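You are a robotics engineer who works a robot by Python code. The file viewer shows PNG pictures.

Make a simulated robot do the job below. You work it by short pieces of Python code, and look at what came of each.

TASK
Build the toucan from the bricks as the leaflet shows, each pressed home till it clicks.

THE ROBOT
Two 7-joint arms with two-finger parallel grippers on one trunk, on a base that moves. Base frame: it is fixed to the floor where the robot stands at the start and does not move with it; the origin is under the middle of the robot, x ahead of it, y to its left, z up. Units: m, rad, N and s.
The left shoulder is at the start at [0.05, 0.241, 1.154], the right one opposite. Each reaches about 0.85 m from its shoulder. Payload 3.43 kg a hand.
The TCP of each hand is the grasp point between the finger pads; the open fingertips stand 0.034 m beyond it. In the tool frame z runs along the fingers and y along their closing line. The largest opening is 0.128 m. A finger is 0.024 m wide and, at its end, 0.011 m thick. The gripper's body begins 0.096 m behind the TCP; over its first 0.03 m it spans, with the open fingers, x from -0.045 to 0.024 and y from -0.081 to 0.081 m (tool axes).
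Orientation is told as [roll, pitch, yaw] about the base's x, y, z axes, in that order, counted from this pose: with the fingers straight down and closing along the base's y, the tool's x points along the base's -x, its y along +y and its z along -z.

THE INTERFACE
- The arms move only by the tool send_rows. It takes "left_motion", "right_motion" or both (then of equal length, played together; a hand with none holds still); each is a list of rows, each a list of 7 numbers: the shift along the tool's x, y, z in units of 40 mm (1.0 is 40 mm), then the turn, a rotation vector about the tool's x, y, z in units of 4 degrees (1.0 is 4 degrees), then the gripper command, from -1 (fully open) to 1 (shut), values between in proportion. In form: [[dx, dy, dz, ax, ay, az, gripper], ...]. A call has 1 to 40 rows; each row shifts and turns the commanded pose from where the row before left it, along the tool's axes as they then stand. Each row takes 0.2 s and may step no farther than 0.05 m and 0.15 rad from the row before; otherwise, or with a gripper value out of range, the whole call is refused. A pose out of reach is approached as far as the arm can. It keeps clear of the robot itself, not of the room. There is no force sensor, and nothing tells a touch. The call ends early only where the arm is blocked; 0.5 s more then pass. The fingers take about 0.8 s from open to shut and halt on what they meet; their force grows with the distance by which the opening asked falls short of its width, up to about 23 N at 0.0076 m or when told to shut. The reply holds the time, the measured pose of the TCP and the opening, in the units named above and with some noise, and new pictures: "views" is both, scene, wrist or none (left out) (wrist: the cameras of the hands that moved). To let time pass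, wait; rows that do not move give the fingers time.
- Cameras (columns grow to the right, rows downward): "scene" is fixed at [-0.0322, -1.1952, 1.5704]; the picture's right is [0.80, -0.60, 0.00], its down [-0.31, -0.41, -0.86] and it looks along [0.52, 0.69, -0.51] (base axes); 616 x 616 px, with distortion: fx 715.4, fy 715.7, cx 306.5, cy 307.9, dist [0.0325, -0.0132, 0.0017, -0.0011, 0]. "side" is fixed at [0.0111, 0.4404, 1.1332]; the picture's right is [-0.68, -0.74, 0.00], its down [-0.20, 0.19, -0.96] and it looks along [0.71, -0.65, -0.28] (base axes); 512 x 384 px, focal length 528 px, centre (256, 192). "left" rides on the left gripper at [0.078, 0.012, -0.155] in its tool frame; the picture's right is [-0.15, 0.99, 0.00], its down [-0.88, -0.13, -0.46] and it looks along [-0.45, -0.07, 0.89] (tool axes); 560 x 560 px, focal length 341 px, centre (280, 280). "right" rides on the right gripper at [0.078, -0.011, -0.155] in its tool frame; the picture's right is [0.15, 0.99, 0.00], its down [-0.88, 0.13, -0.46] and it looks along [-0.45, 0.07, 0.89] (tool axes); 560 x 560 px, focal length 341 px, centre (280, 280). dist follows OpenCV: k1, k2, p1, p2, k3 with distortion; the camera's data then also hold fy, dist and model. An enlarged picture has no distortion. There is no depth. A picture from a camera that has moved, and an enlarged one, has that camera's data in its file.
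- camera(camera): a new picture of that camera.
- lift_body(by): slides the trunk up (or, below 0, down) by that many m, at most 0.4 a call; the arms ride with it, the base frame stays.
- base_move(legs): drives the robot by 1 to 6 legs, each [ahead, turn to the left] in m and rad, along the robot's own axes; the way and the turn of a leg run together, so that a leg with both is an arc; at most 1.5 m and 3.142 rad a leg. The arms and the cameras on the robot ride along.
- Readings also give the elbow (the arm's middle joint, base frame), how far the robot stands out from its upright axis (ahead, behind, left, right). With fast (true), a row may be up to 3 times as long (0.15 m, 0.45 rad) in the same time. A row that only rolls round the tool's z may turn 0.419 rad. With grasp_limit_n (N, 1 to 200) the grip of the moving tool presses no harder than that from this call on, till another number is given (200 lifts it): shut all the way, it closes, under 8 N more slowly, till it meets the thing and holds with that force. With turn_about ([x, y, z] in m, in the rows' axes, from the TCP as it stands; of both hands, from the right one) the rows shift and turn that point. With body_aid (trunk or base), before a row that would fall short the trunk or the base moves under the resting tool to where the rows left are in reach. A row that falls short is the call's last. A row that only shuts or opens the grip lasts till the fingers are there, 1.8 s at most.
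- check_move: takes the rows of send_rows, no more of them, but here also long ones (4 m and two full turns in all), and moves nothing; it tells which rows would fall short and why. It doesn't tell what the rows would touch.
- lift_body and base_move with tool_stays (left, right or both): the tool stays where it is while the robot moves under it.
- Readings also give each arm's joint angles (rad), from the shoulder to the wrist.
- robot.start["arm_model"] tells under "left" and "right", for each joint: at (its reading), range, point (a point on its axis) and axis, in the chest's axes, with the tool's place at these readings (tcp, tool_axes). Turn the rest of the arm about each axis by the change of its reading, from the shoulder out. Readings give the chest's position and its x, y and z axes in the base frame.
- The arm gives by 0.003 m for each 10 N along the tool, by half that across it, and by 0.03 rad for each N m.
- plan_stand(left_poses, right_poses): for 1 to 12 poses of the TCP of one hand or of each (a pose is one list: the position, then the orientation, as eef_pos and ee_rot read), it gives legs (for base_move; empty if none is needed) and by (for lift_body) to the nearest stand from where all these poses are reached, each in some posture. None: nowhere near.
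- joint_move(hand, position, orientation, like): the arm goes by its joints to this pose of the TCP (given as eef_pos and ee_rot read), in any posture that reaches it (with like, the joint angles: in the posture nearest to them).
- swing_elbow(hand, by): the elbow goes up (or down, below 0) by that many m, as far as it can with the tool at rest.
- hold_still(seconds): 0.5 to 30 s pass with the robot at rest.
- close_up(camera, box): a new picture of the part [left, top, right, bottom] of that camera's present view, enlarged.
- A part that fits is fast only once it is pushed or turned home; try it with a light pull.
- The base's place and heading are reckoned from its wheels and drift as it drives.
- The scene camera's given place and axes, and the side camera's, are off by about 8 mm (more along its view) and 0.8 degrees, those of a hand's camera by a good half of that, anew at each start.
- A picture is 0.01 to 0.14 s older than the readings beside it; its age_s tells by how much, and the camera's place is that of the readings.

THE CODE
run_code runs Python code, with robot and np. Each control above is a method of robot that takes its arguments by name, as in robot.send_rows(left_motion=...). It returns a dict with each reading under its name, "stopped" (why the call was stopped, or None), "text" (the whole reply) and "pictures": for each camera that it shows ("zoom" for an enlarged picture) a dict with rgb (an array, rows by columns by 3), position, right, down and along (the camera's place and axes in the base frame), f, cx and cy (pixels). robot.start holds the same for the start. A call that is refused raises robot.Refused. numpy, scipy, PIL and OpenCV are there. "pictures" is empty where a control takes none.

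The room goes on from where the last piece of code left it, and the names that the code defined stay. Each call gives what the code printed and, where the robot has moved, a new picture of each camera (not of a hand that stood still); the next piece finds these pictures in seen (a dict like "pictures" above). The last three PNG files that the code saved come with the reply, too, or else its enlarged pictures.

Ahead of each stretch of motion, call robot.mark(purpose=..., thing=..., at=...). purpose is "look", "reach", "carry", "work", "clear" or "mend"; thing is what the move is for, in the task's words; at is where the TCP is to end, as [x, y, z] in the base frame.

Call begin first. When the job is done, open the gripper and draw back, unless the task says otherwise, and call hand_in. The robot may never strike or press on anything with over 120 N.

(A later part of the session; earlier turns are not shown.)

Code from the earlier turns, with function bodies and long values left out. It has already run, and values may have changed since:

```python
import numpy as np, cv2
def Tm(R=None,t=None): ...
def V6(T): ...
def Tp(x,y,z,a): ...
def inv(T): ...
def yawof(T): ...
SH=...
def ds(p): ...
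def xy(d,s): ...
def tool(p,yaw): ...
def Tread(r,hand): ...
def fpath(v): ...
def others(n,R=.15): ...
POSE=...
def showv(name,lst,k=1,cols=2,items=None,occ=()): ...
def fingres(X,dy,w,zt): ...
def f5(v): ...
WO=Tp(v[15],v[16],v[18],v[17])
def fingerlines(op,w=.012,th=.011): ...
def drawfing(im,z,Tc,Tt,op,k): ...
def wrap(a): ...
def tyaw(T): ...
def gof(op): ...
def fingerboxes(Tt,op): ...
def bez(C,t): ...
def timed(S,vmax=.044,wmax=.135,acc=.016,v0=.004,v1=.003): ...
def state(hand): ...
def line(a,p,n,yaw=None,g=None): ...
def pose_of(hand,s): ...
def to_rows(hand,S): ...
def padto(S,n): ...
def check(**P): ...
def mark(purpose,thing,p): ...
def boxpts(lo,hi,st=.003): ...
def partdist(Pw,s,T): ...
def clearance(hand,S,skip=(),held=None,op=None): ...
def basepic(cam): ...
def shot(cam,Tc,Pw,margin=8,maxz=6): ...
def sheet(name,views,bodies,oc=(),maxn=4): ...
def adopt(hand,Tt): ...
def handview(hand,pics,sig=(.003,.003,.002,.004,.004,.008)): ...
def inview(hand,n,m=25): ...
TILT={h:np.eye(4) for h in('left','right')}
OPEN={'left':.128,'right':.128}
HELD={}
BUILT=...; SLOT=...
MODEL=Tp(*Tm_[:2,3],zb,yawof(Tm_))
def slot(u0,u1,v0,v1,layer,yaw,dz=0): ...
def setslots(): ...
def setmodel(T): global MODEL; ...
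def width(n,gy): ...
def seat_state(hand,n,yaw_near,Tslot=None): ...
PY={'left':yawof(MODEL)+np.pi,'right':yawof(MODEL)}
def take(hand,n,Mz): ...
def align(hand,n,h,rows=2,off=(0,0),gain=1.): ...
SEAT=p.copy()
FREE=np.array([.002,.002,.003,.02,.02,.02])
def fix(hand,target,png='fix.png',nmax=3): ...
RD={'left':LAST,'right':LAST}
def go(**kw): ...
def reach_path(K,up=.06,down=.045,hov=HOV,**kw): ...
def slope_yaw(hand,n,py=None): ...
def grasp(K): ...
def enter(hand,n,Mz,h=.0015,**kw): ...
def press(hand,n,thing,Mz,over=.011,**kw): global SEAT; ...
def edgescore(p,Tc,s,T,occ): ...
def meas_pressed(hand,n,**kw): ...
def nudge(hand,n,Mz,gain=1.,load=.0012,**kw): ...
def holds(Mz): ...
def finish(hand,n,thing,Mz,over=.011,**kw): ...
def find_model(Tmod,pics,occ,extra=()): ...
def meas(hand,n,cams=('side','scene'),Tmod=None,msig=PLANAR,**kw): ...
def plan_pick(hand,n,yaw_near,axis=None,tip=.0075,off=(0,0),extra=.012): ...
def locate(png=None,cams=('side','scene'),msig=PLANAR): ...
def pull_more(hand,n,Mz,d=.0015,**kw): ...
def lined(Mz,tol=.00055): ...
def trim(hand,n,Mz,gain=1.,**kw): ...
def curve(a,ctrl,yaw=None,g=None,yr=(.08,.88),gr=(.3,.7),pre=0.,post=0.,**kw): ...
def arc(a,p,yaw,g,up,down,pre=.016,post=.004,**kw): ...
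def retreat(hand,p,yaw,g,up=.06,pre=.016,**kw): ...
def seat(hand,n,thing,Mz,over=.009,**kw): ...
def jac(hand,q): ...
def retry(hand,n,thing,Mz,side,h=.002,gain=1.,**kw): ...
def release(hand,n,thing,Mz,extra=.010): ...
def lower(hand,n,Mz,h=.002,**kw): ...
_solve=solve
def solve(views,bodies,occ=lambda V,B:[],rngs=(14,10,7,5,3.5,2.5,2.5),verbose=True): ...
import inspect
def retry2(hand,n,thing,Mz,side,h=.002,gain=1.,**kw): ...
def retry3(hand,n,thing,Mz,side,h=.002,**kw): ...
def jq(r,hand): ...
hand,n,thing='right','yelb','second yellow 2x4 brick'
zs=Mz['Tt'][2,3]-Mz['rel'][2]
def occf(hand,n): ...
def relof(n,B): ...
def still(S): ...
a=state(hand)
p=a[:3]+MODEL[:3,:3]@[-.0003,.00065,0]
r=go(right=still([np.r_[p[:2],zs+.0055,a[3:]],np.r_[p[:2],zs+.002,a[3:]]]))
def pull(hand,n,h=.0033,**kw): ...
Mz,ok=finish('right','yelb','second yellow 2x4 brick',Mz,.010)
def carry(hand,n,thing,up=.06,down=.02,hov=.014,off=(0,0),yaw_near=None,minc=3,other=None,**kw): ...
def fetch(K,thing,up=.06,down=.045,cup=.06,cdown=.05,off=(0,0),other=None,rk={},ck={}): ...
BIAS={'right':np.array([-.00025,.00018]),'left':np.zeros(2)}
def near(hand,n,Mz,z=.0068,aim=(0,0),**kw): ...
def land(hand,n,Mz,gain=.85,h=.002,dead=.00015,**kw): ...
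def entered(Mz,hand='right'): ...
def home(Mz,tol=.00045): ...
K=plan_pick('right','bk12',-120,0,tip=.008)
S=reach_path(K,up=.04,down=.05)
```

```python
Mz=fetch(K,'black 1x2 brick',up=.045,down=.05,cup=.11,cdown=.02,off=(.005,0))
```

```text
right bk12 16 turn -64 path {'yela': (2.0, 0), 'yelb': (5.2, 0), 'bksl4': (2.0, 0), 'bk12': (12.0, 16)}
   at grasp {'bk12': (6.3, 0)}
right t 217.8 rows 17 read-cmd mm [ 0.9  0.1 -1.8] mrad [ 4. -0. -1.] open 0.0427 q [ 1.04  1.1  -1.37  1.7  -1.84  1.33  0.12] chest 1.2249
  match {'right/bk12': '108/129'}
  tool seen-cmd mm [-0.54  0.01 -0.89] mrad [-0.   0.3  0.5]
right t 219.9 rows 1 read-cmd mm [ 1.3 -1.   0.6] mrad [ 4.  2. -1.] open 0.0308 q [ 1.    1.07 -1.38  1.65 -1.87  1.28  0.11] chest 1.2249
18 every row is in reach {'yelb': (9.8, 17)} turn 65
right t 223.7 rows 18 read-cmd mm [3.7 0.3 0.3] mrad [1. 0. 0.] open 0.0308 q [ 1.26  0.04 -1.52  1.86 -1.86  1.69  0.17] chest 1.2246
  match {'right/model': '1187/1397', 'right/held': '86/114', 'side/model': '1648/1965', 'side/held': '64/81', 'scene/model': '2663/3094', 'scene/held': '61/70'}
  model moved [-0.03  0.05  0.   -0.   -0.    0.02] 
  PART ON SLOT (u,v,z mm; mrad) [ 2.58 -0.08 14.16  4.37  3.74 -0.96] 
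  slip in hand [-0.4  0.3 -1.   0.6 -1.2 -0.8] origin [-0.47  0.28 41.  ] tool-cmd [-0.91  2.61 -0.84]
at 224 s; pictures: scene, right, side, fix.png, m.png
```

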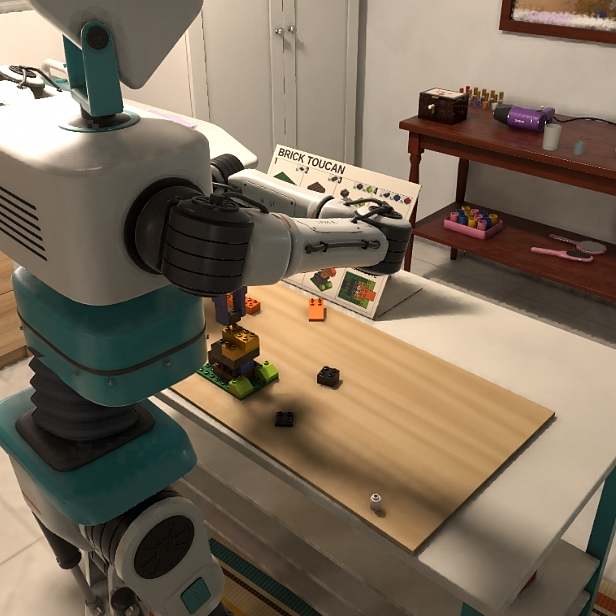

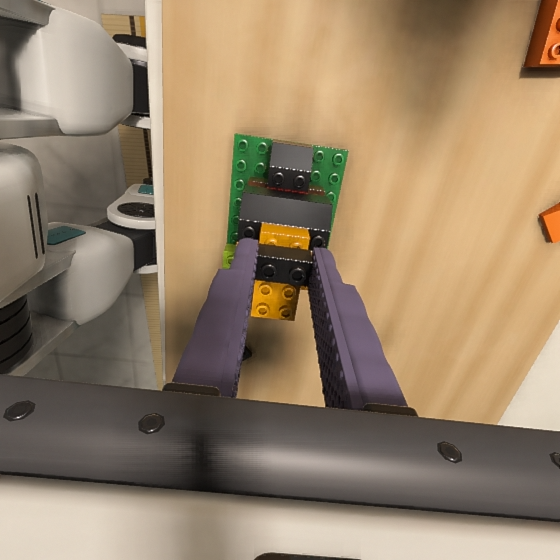

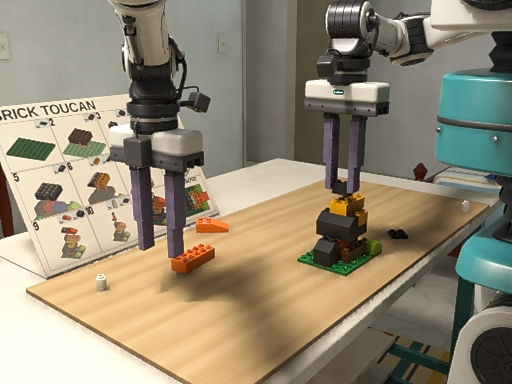

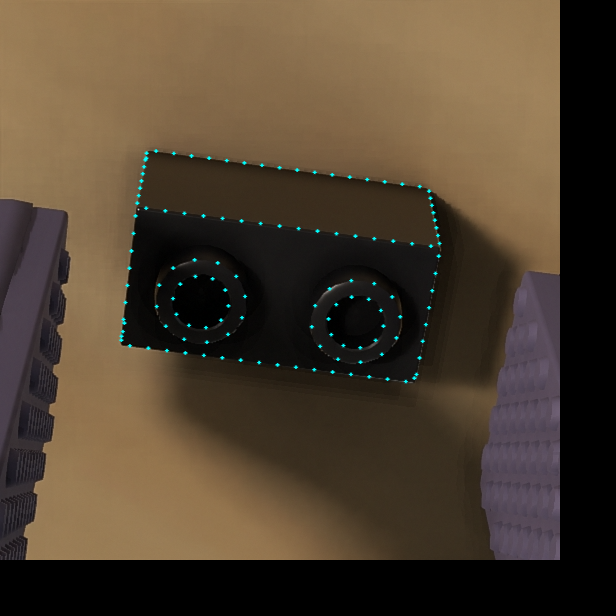

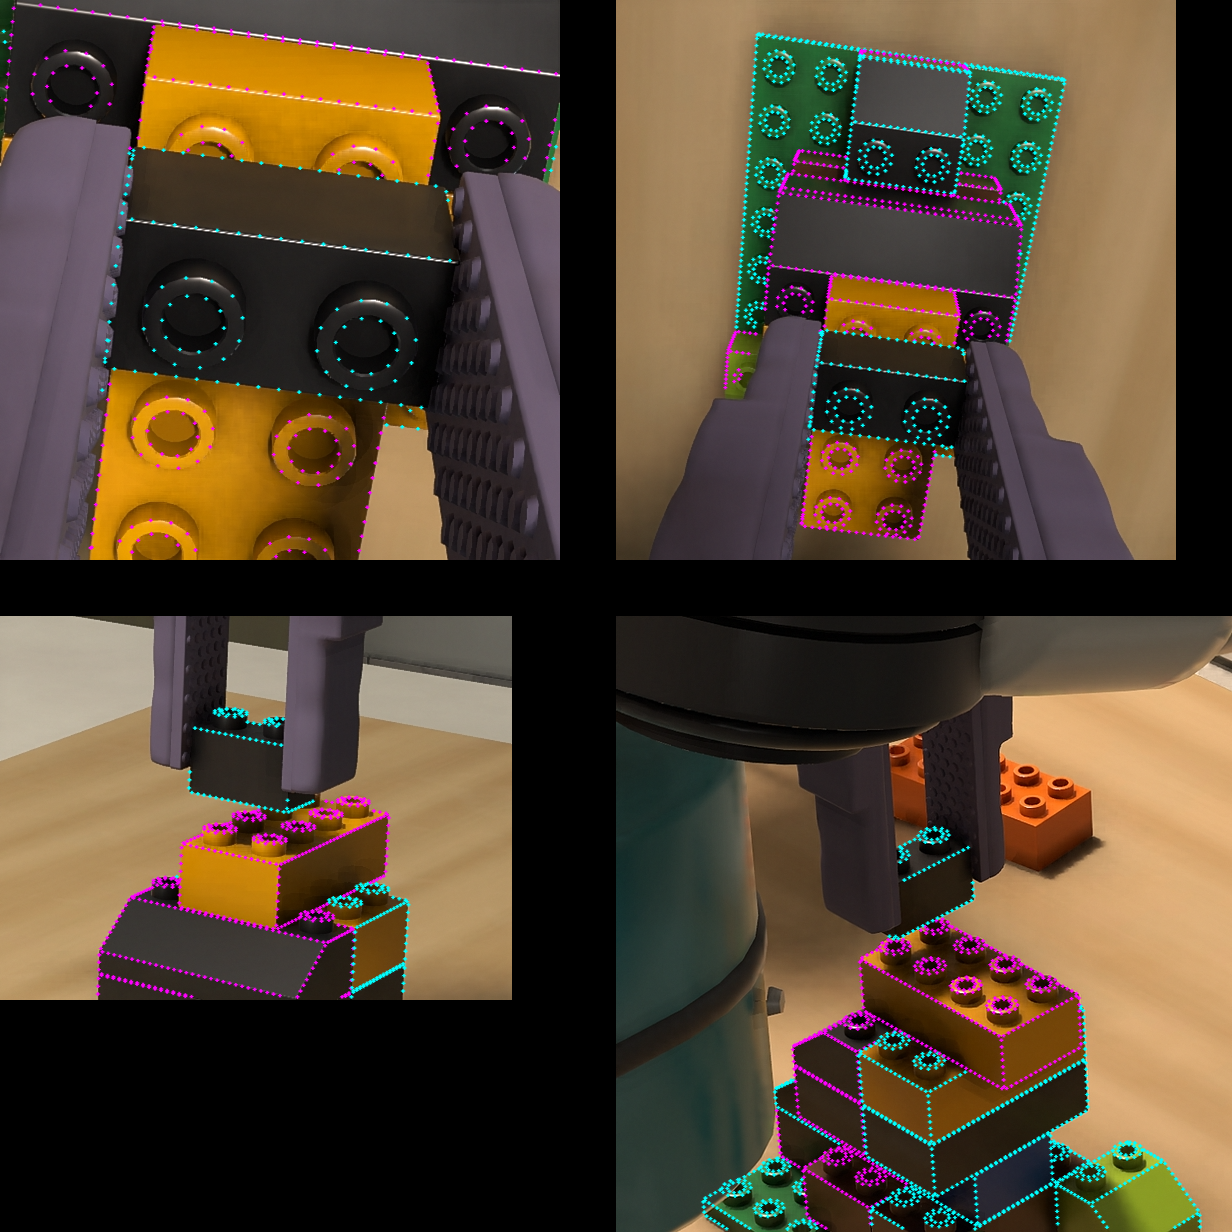

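```python
Mz=near('right','bk12',Mz);Mz=land('right','bk12',Mz);print(entered(Mz))
```

```text
tool seen-cmd mm [ 2.72 -0.5   0.84] mrad [-4.9  4.9  1.7]
right t 224.5 rows 3 read-cmd mm [ 1.1  0.6 -0.3] mrad [ 2. -0. -1.] open 0.0308 q [ 1.25  0.04 -1.53  1.84 -1.87  1.68  0.16] chest 1.2246
   [ 1.253  0.038 -1.531  1.845 -1.868  1.681  0.162]
  match {'right/model': '1019/1278', 'right/held': '81/113', 'side/model': '1628/1936', 'side/held': '62/81', 'scene/model': '2657/3087', 'scene/held': '62/71'}
  model moved [-0.04  0.01  0.   -0.   -0.    0.17] 
  PART ON SLOT (u,v,z mm; mrad) [0.54 0.11 6.62 7.22 0.83 0.38] 
  slip in hand [-0.2 -0.1  0.4  0.6 -2.5 -1.1] origin [-0.6   0.36 41.38] tool-cmd [-0.02 -0.4   0.19]
  trim [-0.67 -0.  ]
right t 225.2 rows 3 read-cmd mm [ 0.5  1.6 -1.5] mrad [ 2. -0. -1.] open 0.0308 q [ 1.25  0.04 -1.54  1.84 -1.87  1.67  0.16] chest 1.2246
   [ 1.248  0.038 -1.538  1.841 -1.874  1.674  0.161]
  match {'right/model': '1040/1275', 'right/held': '76/113', 'side/model': '1573/1928', 'side/held': '53/80', 'scene/model': '2640/3158', 'scene/held': '52/72'}
  model moved [ 0.27 -0.01 -0.   -0.   -0.   -0.09] 
  PART ON SLOT (u,v,z mm; mrad) [-0.3   0.16  3.63 10.31  0.72  1.42] 
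  slip in hand [ 0.  -0.1  0.1  1.3 -1.  -1.6] origin [-0.66  0.39 41.43] tool-cmd [-0.03 -0.51  1.87]
True
at 225 s; pictures: scene, right, side, m.png
```

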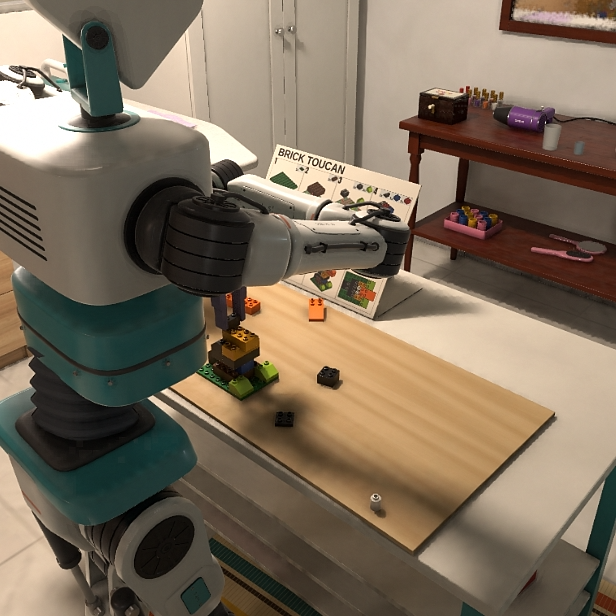

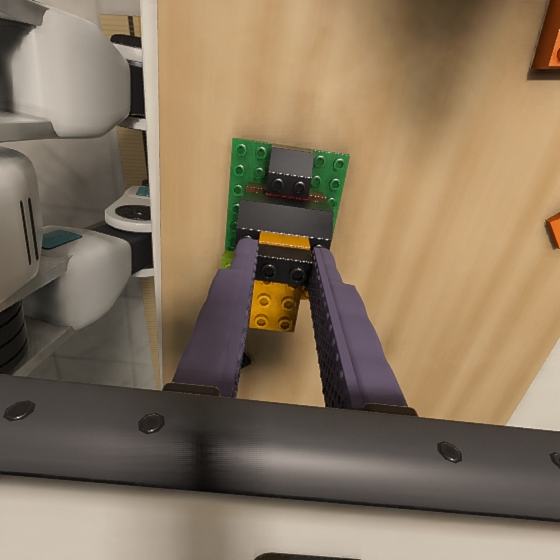

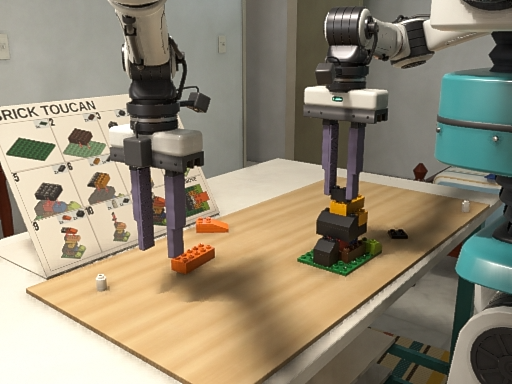

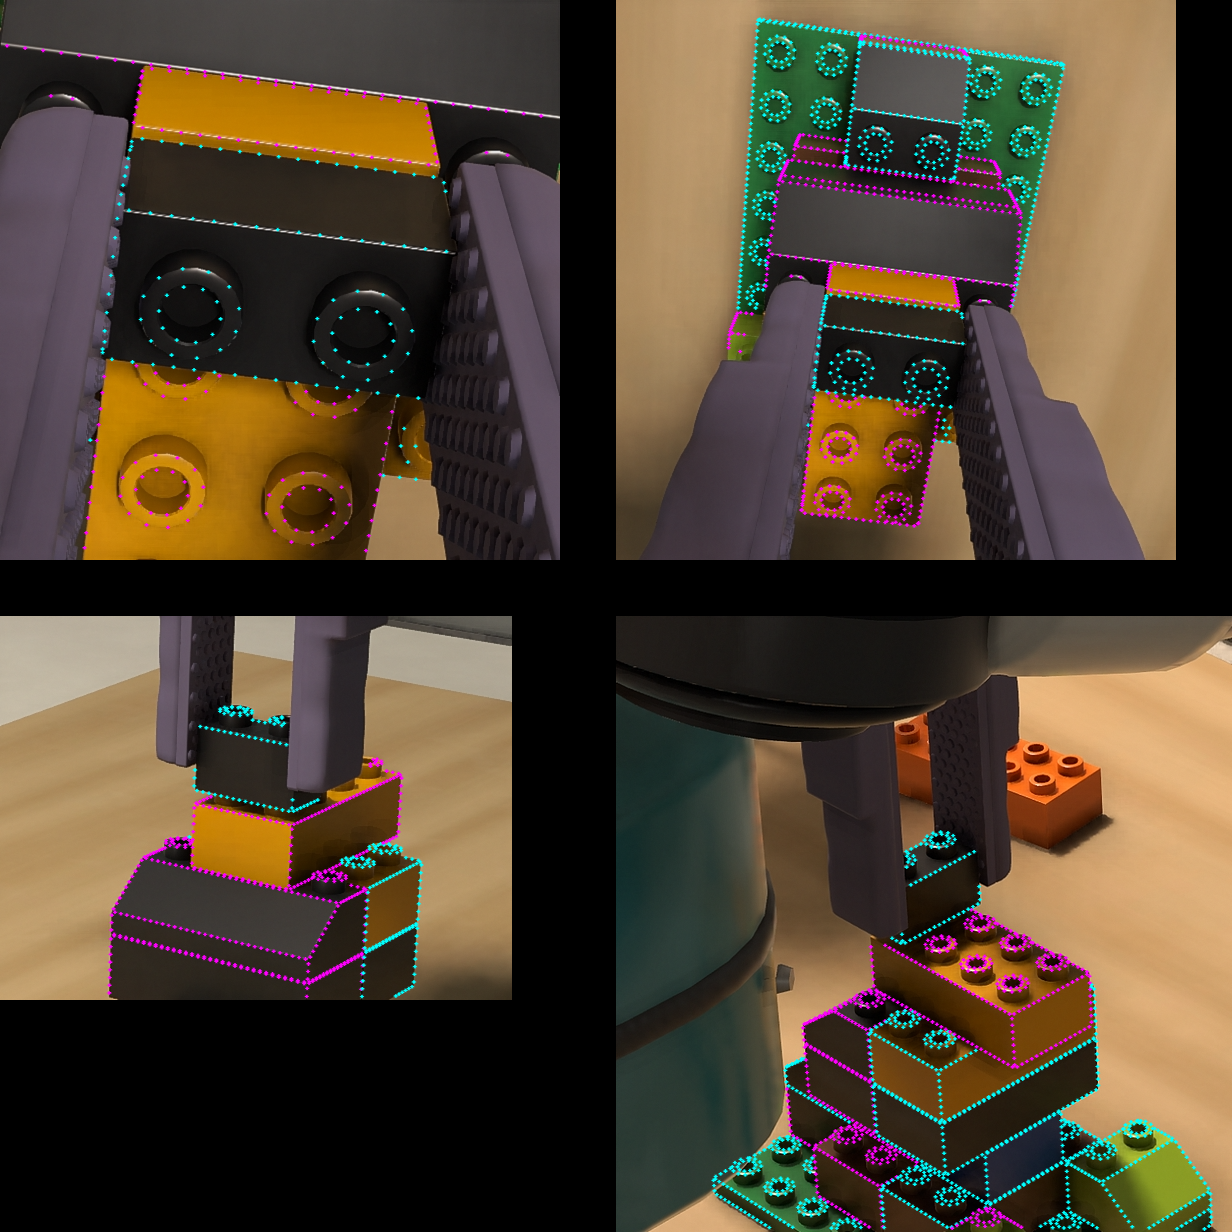

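```python
Mz,ok=finish('right','bk12','black 1x2 brick',Mz,.0075);print(ok)
```

```text
(resting on the studs)
  tool-cmd [-0.03 -0.51  1.87]
right t 226.0 rows 3 read-cmd mm [-0.6  0.8 -7.6] mrad [ 2.  2. -1.] open 0.0308 q [ 1.24  0.04 -1.54  1.84 -1.88  1.66  0.15] chest 1.2246
  match {'right/model': '1019/1241', 'right/held': '81/113', 'side/model': '1601/1927', 'side/held': '69/81', 'scene/model': '2745/3212', 'scene/held': '56/68'}
  model moved [ 0.09 -0.06  0.   -0.   -0.    0.21] 
  PART ON SLOT (u,v,z mm; mrad) [-0.26  0.36  0.02 13.27  2.56  4.14] 
  slip in hand [-0.   0.   0.1  1.1 -1.5 -1.6] origin [-0.69  0.56 41.49] tool-cmd [-0.02 -0.71  7.58]
right t 227.1 rows 4 read-cmd mm [-2.6  1.2 -0.4] mrad [ 1. -0. -0.] open 0.0308 q [ 1.25  0.04 -1.54  1.84 -1.87  1.67  0.16] chest 1.2251
  match {'right/model': '1047/1240', 'right/held': '88/113', 'side/model': '1605/1921', 'side/held': '69/81', 'scene/model': '2748/3223', 'scene/held': '50/66'}
  model moved [ 0.74  0.53  3.08 -2.79  0.43 -2.19] 
  PART ON SLOT (u,v,z mm; mrad) [ 0.02  0.29  0.11 13.22  2.63  4.81] 
  slip in hand [ 0.1 -0.  -0.2  1.4 -1.  -1.9] origin [-0.55  0.51 41.19] tool-cmd [ 0.29 -1.26 -0.34]
HOLDS
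True
at 227 s; pictures: scene, side, m.png
```

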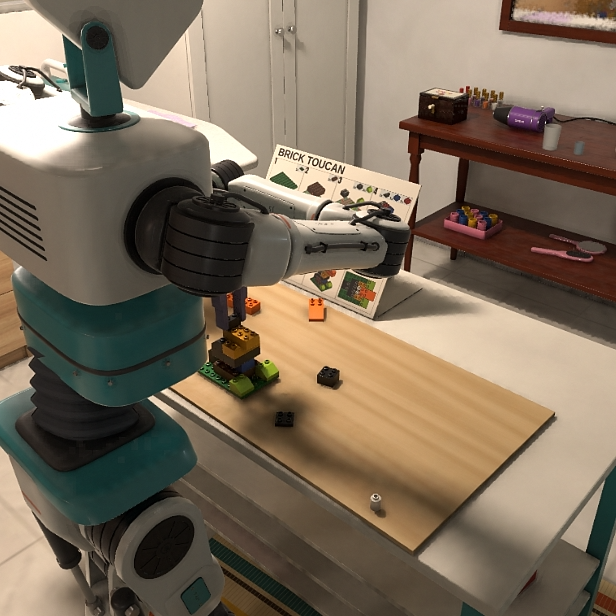

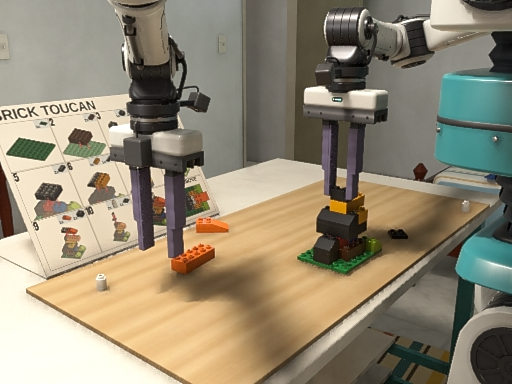

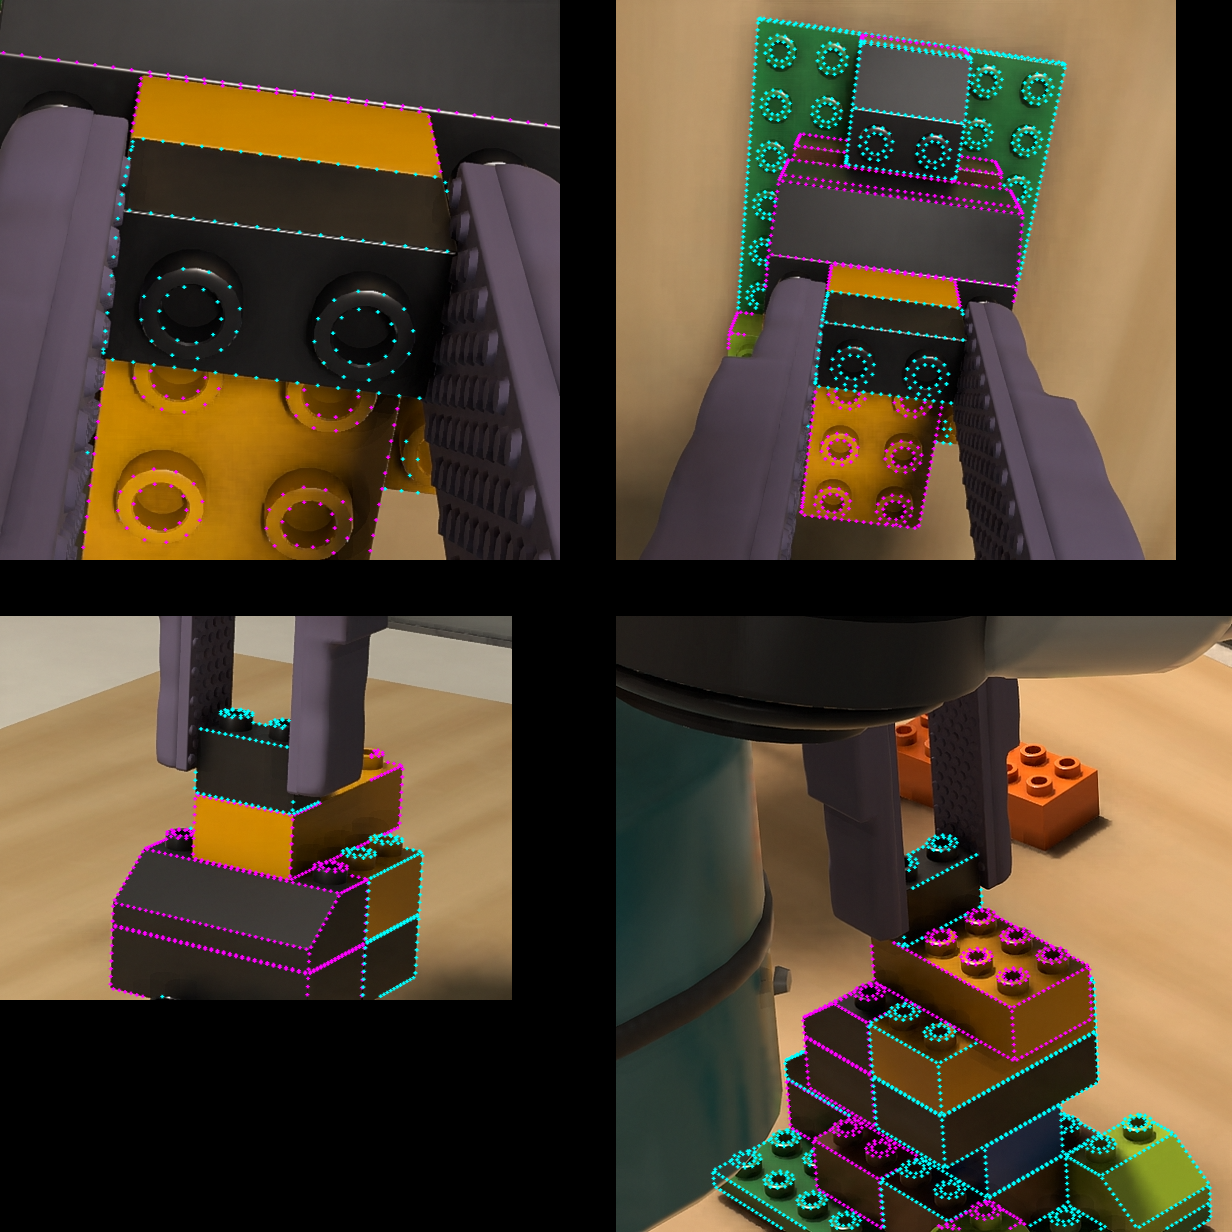

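```python
release('right','bk12','black 1x2 brick',Mz)
KL=plan_pick('left','or25',100,0,off=(-.016,0),tip=.008);print(KL,np.degrees(KL['yaw']),np.degrees(yawof(POSE['or25'])))
SL=still(reach_path(KL,up=None,down=.045))
PR=np.r_[xy(.54,-.74)[:2],.90];SR=retreat('right',PR,np.radians(-75),gof(.044),up=.04)
print(len(SL),len(SR),check(left=SL,right=SR));print(state('left'),ds(state('left')[:3]))
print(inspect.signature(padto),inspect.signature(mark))
```

```text
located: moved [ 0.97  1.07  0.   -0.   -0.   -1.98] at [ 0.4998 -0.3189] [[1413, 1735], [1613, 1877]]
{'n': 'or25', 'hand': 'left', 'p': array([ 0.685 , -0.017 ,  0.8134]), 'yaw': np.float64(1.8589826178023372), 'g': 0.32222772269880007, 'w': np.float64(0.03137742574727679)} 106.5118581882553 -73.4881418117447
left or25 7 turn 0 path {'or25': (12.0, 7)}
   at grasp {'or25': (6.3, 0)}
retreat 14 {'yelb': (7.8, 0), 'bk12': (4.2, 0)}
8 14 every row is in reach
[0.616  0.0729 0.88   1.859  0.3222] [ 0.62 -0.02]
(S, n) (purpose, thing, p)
at 228 s; pictures: scene, right, side, 1173_zoom.png, 1174_zoom.png
```

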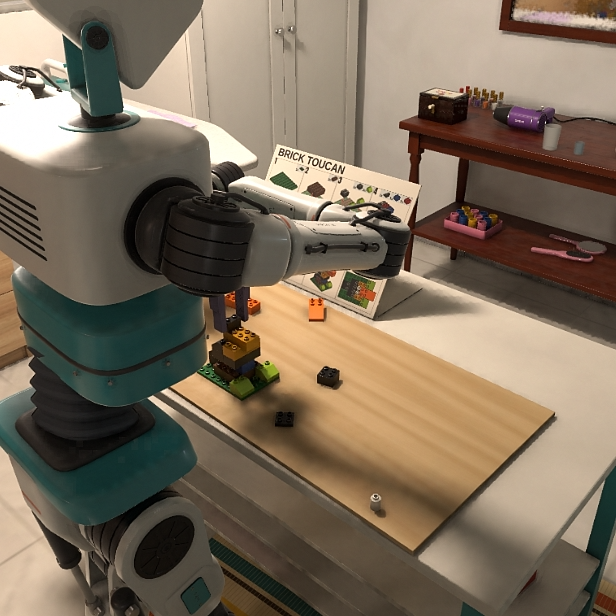

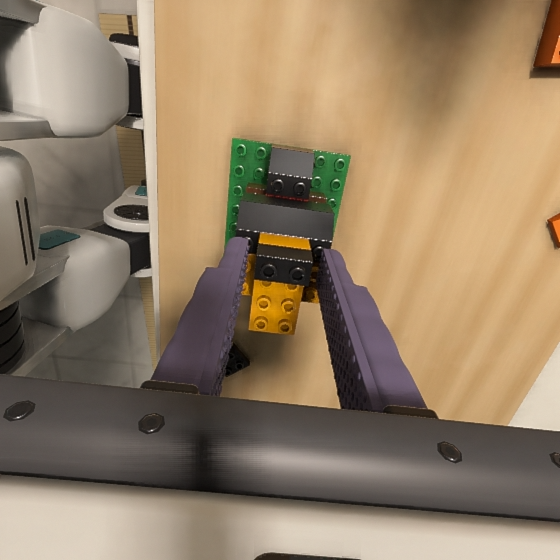

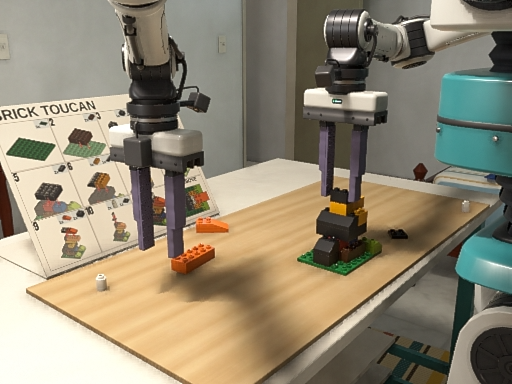

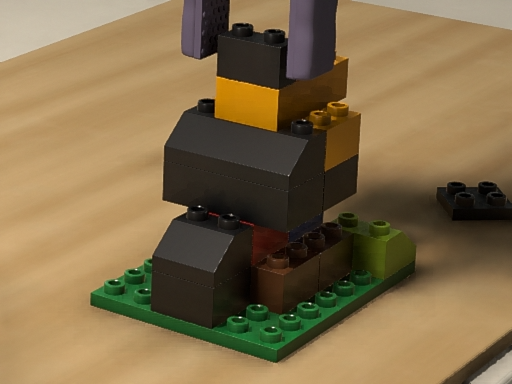

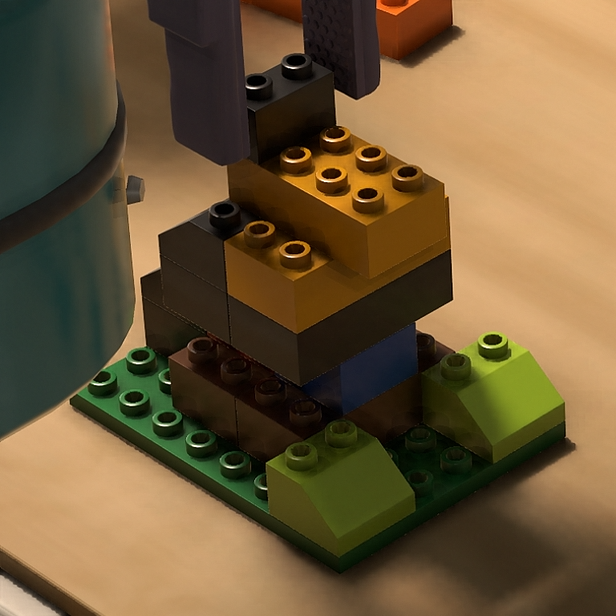

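```python
SL2=np.vstack([np.tile(state('left'),(6,1)),SL]);print(check(left=SL2,right=SR))
mark('reach','long orange brick',KL['p']);go(left=SL2,right=SR)
fix('left','or25');grasp(KL)
p,y=seat_state('left','or25',PY['left']);print(np.degrees(y),(inv(MODEL)@np.r_[p,1])[:3].round(4))
```

```text
every row is in reach
left t 231.8 rows 14 read-cmd mm [-1.7 -0.8  0.9] mrad [ 0. -2.  1.] open 0.0436 q [ 1.54  0.79 -2.04  1.63 -1.63  1.08 -0.53] chest 1.2283
right t 231.8 rows 14 read-cmd mm [ 2.2  4.  -0.7] mrad [-1.  4. -2.] open 0.0437 q [ 1.16  1.36 -1.44  2.05 -1.77  1.37 -1.03] chest 1.2283
  match {'left/or25': '346/412'}
  tool seen-cmd mm [-1.27 -0.75  0.47] mrad [ 0.2 -0.4 -3.4]
left t 233.7 rows 1 read-cmd mm [-1.1  1.3  0. ] mrad [ 0. -2.  1.] open 0.0308 q [ 1.49  0.77 -2.05  1.6  -1.66  1.04 -0.52] chest 1.2283
98.61709646211261 [0.024  0.     0.1444]
at 234 s; pictures: scene, right, left, side, fix.png
```

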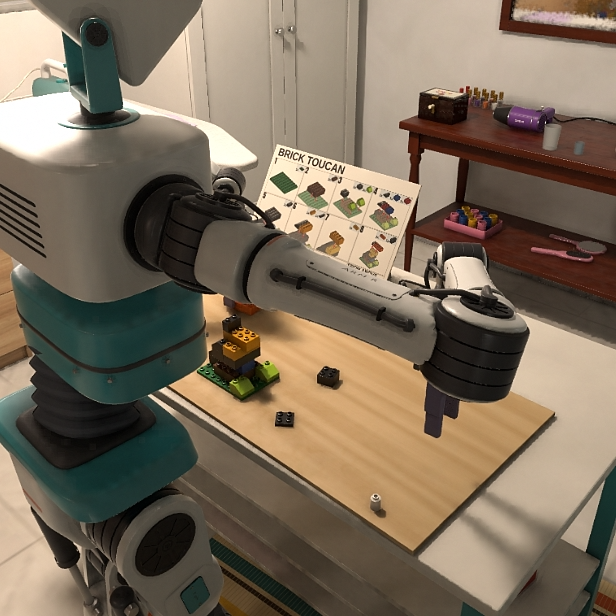

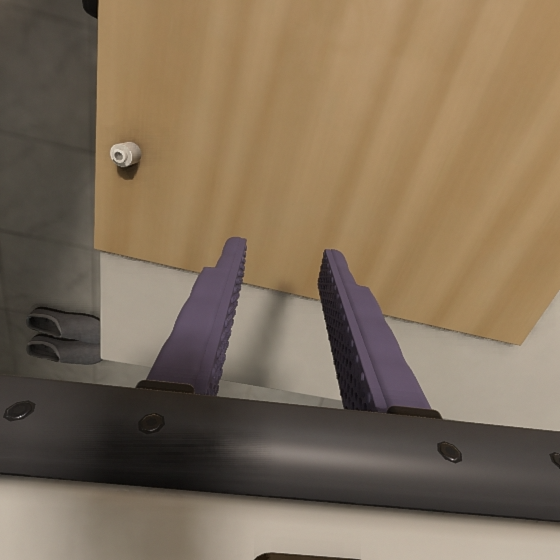

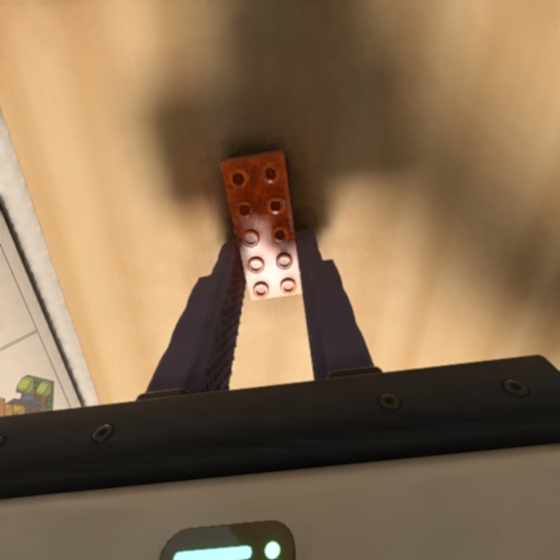

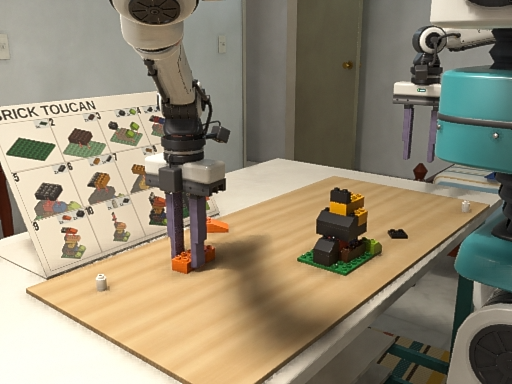

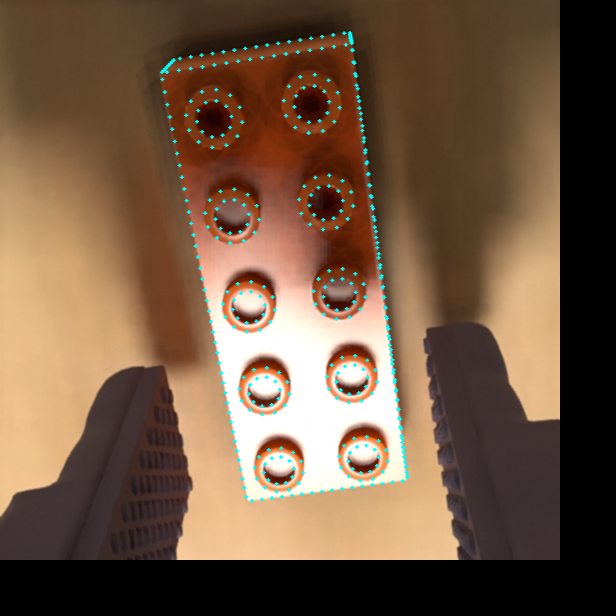

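```python
carry('left','or25','long orange brick',up=.12,down=.025,off=(.005,0));Mz=meas('left','or25')
```

```text
15 every row is in reach {'bk12': (5.6, 13), 'yelb': (9.8, 14)} turn -8
left t 237.1 rows 15 read-cmd mm [-4.  -1.3 -2.4] mrad [-1.  3.  6.] open 0.0308 q [ 1.72  0.27 -1.92  2.11 -1.6   1.24  0.28] chest 1.2248
  match {'left/model': '835/1022', 'left/held': '301/369', 'side/model': '1410/1877', 'side/held': '194/217', 'scene/model': '2649/3156', 'scene/held': '270/293'}
  model moved [-0.07  0.02  0.   -0.   -0.    0.3 ] 
  PART ON SLOT (u,v,z mm; mrad) [ 3.46 -0.47 15.22  1.35  0.04 -2.04] 
  slip in hand [ 0.4  0.2 -0.4  0.6  1.2 -2.2] origin [16.43  0.11 41.55] tool-cmd [-0.59  1.92  0.79]
at 237 s; pictures: scene, left, side, m.png
```

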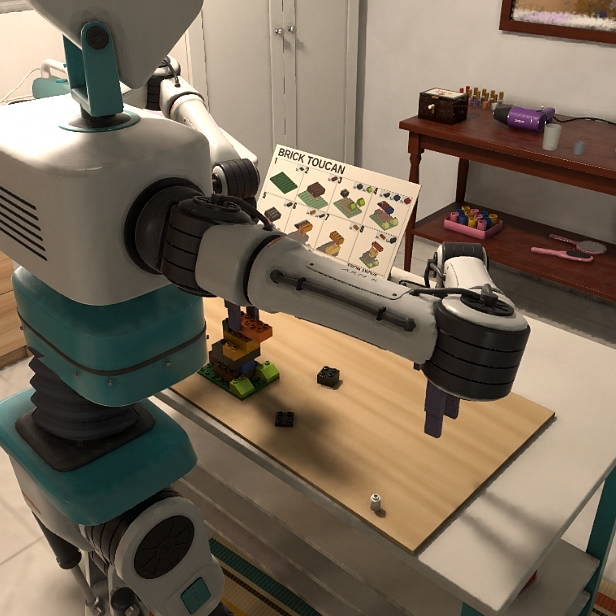

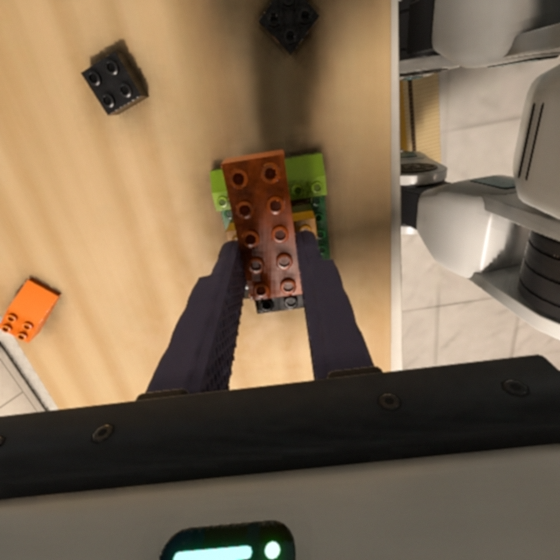

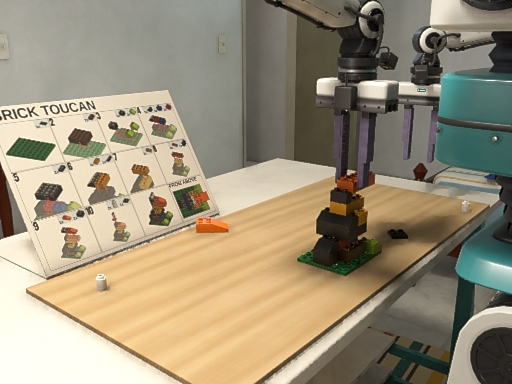

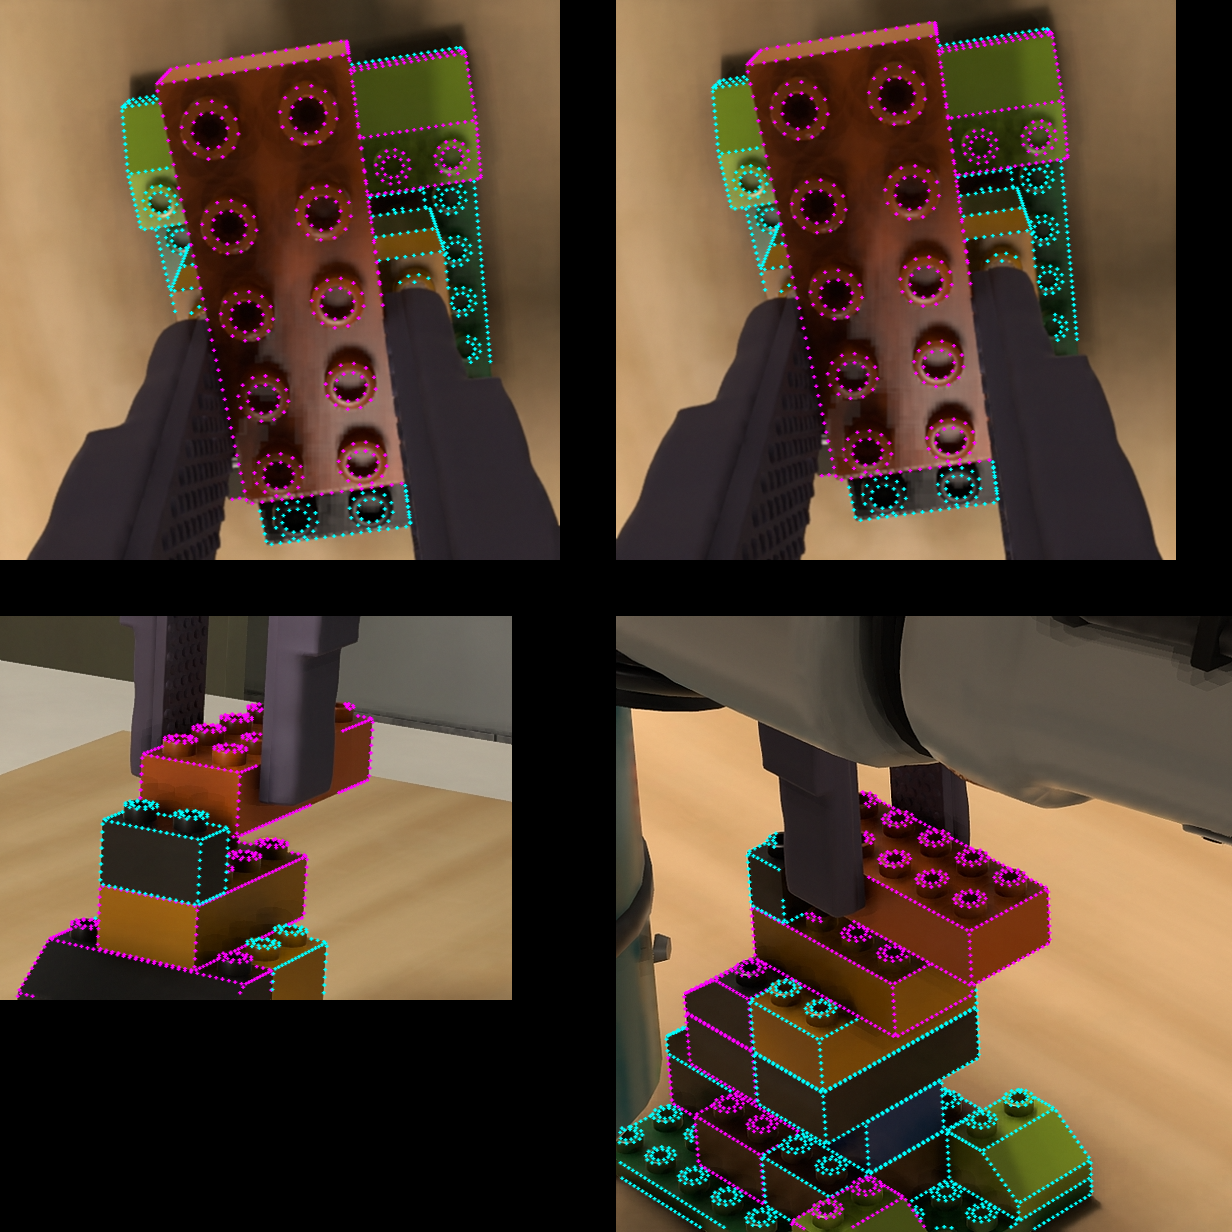

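```python
def local(hand,n,Mz,top,png=None):
    V={k:dict(v,T=v['T'].copy(),pics=[(z,b+['top']) for z,b in v['pics']]) for k,v in Mz['V'].items()}
    B={'model':dict(T=Mz['Tm'].copy(),parts=[(SH[k],SLOT[k]) for k in BUILT if k not in top],sig=Mz['B']['model']['sig']),
       'held':dict(Mz['B']['held'],T=Mz['Tb'].copy())}
    T0=Tp(*SLOT[n][:3,3],0);B['top']=dict(T=Mz['Tm']@T0,parts=[(SH[k],inv(T0)@SLOT[k]) for k in top],sig=np.array([.001,.001,.0005,.006,.006,.004]))
    q=_solve(V,B,occf(hand,n),(3.5,2.5,2.5),False)
    r=V6(inv(B['top']['T'])@B['held']['T']@Tm(SLOT[n][:3,:3].T))
    print('  top vs model',(V6(inv(B['model']['T']@T0)@B['top']['T'])*1e3).round(2),' part on top',(r*1e3).round(2),{f'{k[0]}':f'{a[0]}/{a[1]}' for k,a in q.items() if k[1]=='top'})
    if png: sheet(png,V,B,occf(hand,n)(V,B))
    return r
r=local('left','or25',Mz,['yelb','bk12'])
```

```text
top vs model [-0.02  0.21  0.1  -1.25  0.83  0.37]  part on top [ 3.41 -0.61 15.11  2.49 -0.44 -2.06] {'left': '129/156', 'side': '255/297', 'scene': '314/375'}
at 237 s; pictures: none, as the robot has not moved
```

```python
BIAS['left']=np.array([0,.00017])
Mz=near('left','or25',Mz,aim=(.0002,0));Mz=land('left','or25',Mz);print(entered(Mz,'left'))
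```

```text
tool seen-cmd mm [-1.99  0.3  -0.79] mrad [ 0.8 -1.2  3.9]
left t 237.8 rows 3 read-cmd mm [ 0.4  0.8 -0.9] mrad [1. 3. 4.] open 0.0308 q [ 1.71  0.28 -1.93  2.11 -1.63  1.22  0.29] chest 1.2248
   [ 1.707  0.278 -1.934  2.108 -1.627  1.223  0.288]
  match {'left/model': '880/1122', 'left/held': '310/369', 'side/model': '1420/1925', 'side/held': '167/206', 'scene/model': '2635/3108', 'scene/held': '274/293'}
  model moved [-0.04 -0.02  0.   -0.   -0.    0.01] 
  PART ON SLOT (u,v,z mm; mrad) [ 0.87 -0.    7.16  2.15 -0.56 -2.5 ] 
  slip in hand [ 0.   0.  -0.1 -0.1  1.6 -0.2] origin [16.46  0.1  41.49] tool-cmd [-0.07 -0.61  0.3 ]
  trim [-0.74  0.15]
left t 238.5 rows 3 read-cmd mm [ 0.4  0.6 -2.6] mrad [ 2. -2.  4.] open 0.0308 q [ 1.7   0.27 -1.94  2.1  -1.63  1.22  0.29] chest 1.2249
   [ 1.702  0.274 -1.937  2.103 -1.63   1.223  0.286]
  match {'left/model': '863/1060', 'left/held': '296/369', 'side/model': '1462/1957', 'side/held': '177/205', 'scene/model': '2582/3071', 'scene/held': '272/293'}
  model moved [ 0.04 -0.    0.   -0.   -0.   -0.21] 
  PART ON SLOT (u,v,z mm; mrad) [ 0.99 -0.36  4.25  3.45  0.1  -2.48] 
  slip in hand [-0.   0.   0.1  0.2  2.   0.5] origin [16.46  0.07 41.56] tool-cmd [-0.48 -1.65  2.65]
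False
at 239 s; pictures: scene, left, side, m.png
```

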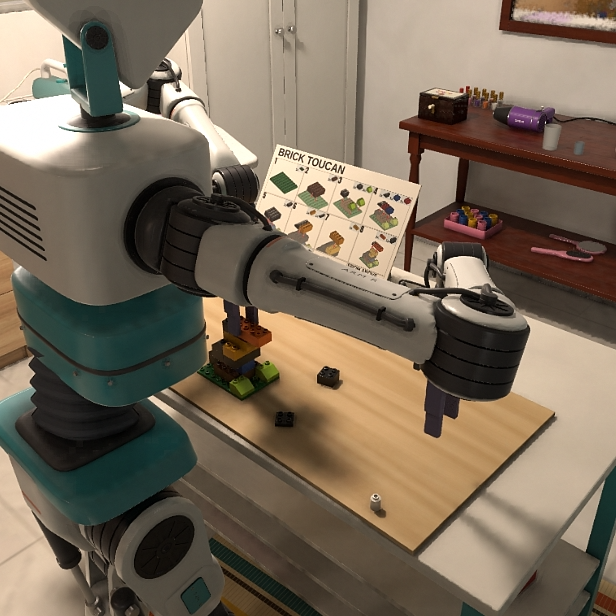

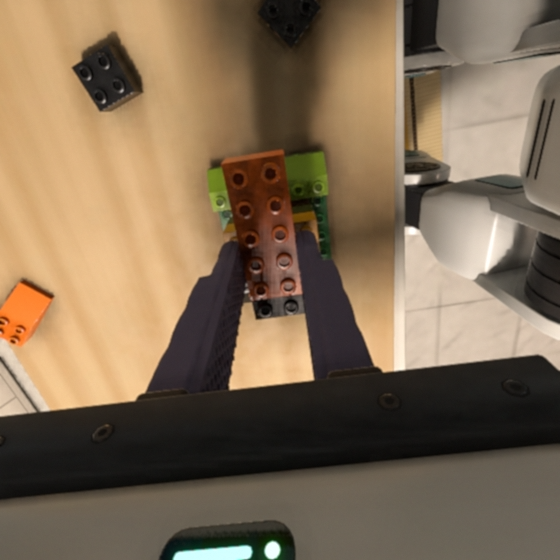

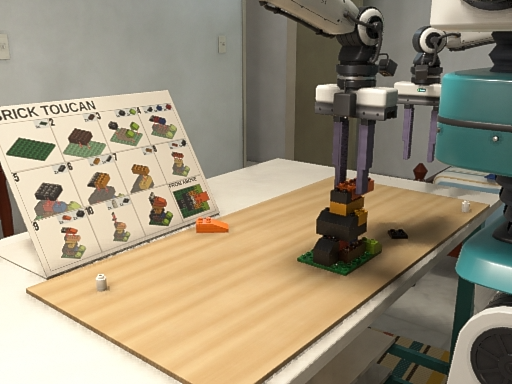

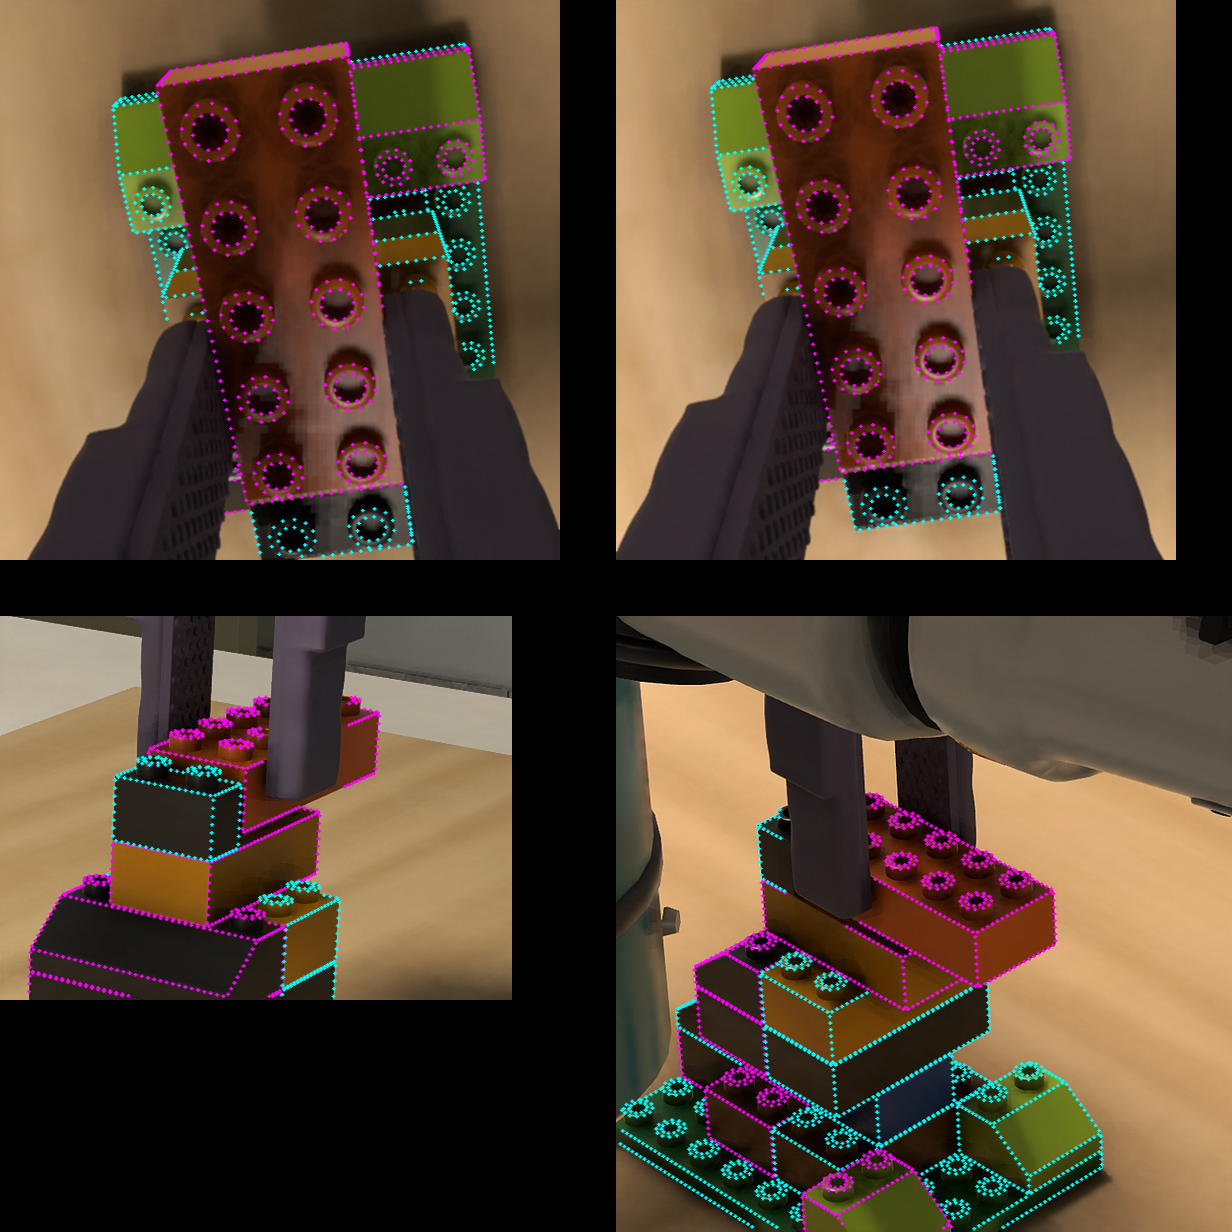

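```python
def ease(hand,n,Mz,gain=.9,z=.0054,**kw):
    setmodel(Mz['Tm']);HELD[n]=inv(tool(Mz['Tt'][:3,3],tyaw(Mz['Tt']))@TILT[hand])@Mz['Tb']
    a=state(hand);e=Mz['rel'][:2]-BIAS[hand];p=a[:3]-gain*MODEL[:3,:3]@[*e,0];zs=Mz['Tt'][2,3]-Mz['rel'][2]
    print('  trim',(-gain*e*1e3).round(2));S=[]
    if Mz['Tt'][2,3]-a[2]>.0009 and Mz['rel'][2]<.0046: zt=zs+z;S.append(np.r_[a[:2],zt,a[3:]])
    else: zt=a[2]+np.clip(z-Mz['rel'][2],-.002,.001)*.7
    r=go(**{hand:still(S+[np.r_[p[:2],zt,a[3:]]])});print('  ',jq(r,hand)[0]);return meas(hand,n,**kw)
def drop(hand,n,Mz,h=.002,gain=.6,**kw):
    setmodel(Mz['Tm']);a=state(hand);zs=a[2]-Mz['rel'][2];e=Mz['rel'][:2]-BIAS[hand];p=a[:3]-gain*MODEL[:3,:3]@[*e,0]
    r=go(**{hand:still([np.r_[p[:2],zs+.0036,a[3:]],np.r_[p[:2],zs+h,a[3:]]])});print('  ',jq(r,hand)[0]);return meas(hand,n,**kw)
def err(hand,Mz): return np.linalg.norm(Mz['rel'][:2]-BIAS[hand])
mark('mend','long orange brick',Mz['Tt'][:3,3]-[0,0,Mz['rel'][2]])
Mz=ease('left','or25',Mz);print(err('left',Mz))
```

```text
trim [-0.89  0.48]
left t 239.2 rows 3 read-cmd mm [-0.2  0.9 -0.2] mrad [1. 2. 6.] open 0.0308 q [ 1.7   0.28 -1.94  2.11 -1.63  1.22  0.29] chest 1.2247
   [ 1.703  0.283 -1.936  2.112 -1.632  1.222  0.286]
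  match {'left/model': '859/1076', 'left/held': '296/369', 'side/model': '1419/1943', 'side/held': '169/205', 'scene/model': '2582/3098', 'scene/held': '270/293'}
  model moved [ 0.02 -0.01  0.   -0.   -0.    0.  ] 
  PART ON SLOT (u,v,z mm; mrad) [-0.33 -0.35  5.21  4.38 -1.04 -1.94] 
  slip in hand [ 0.   0.  -0.  -0.4  1.6  0. ] origin [16.44  0.07 41.54] tool-cmd [-1.03 -1.25 -0.24]
0.0006134141644358203
at 239 s; pictures: scene, side, m.png
```

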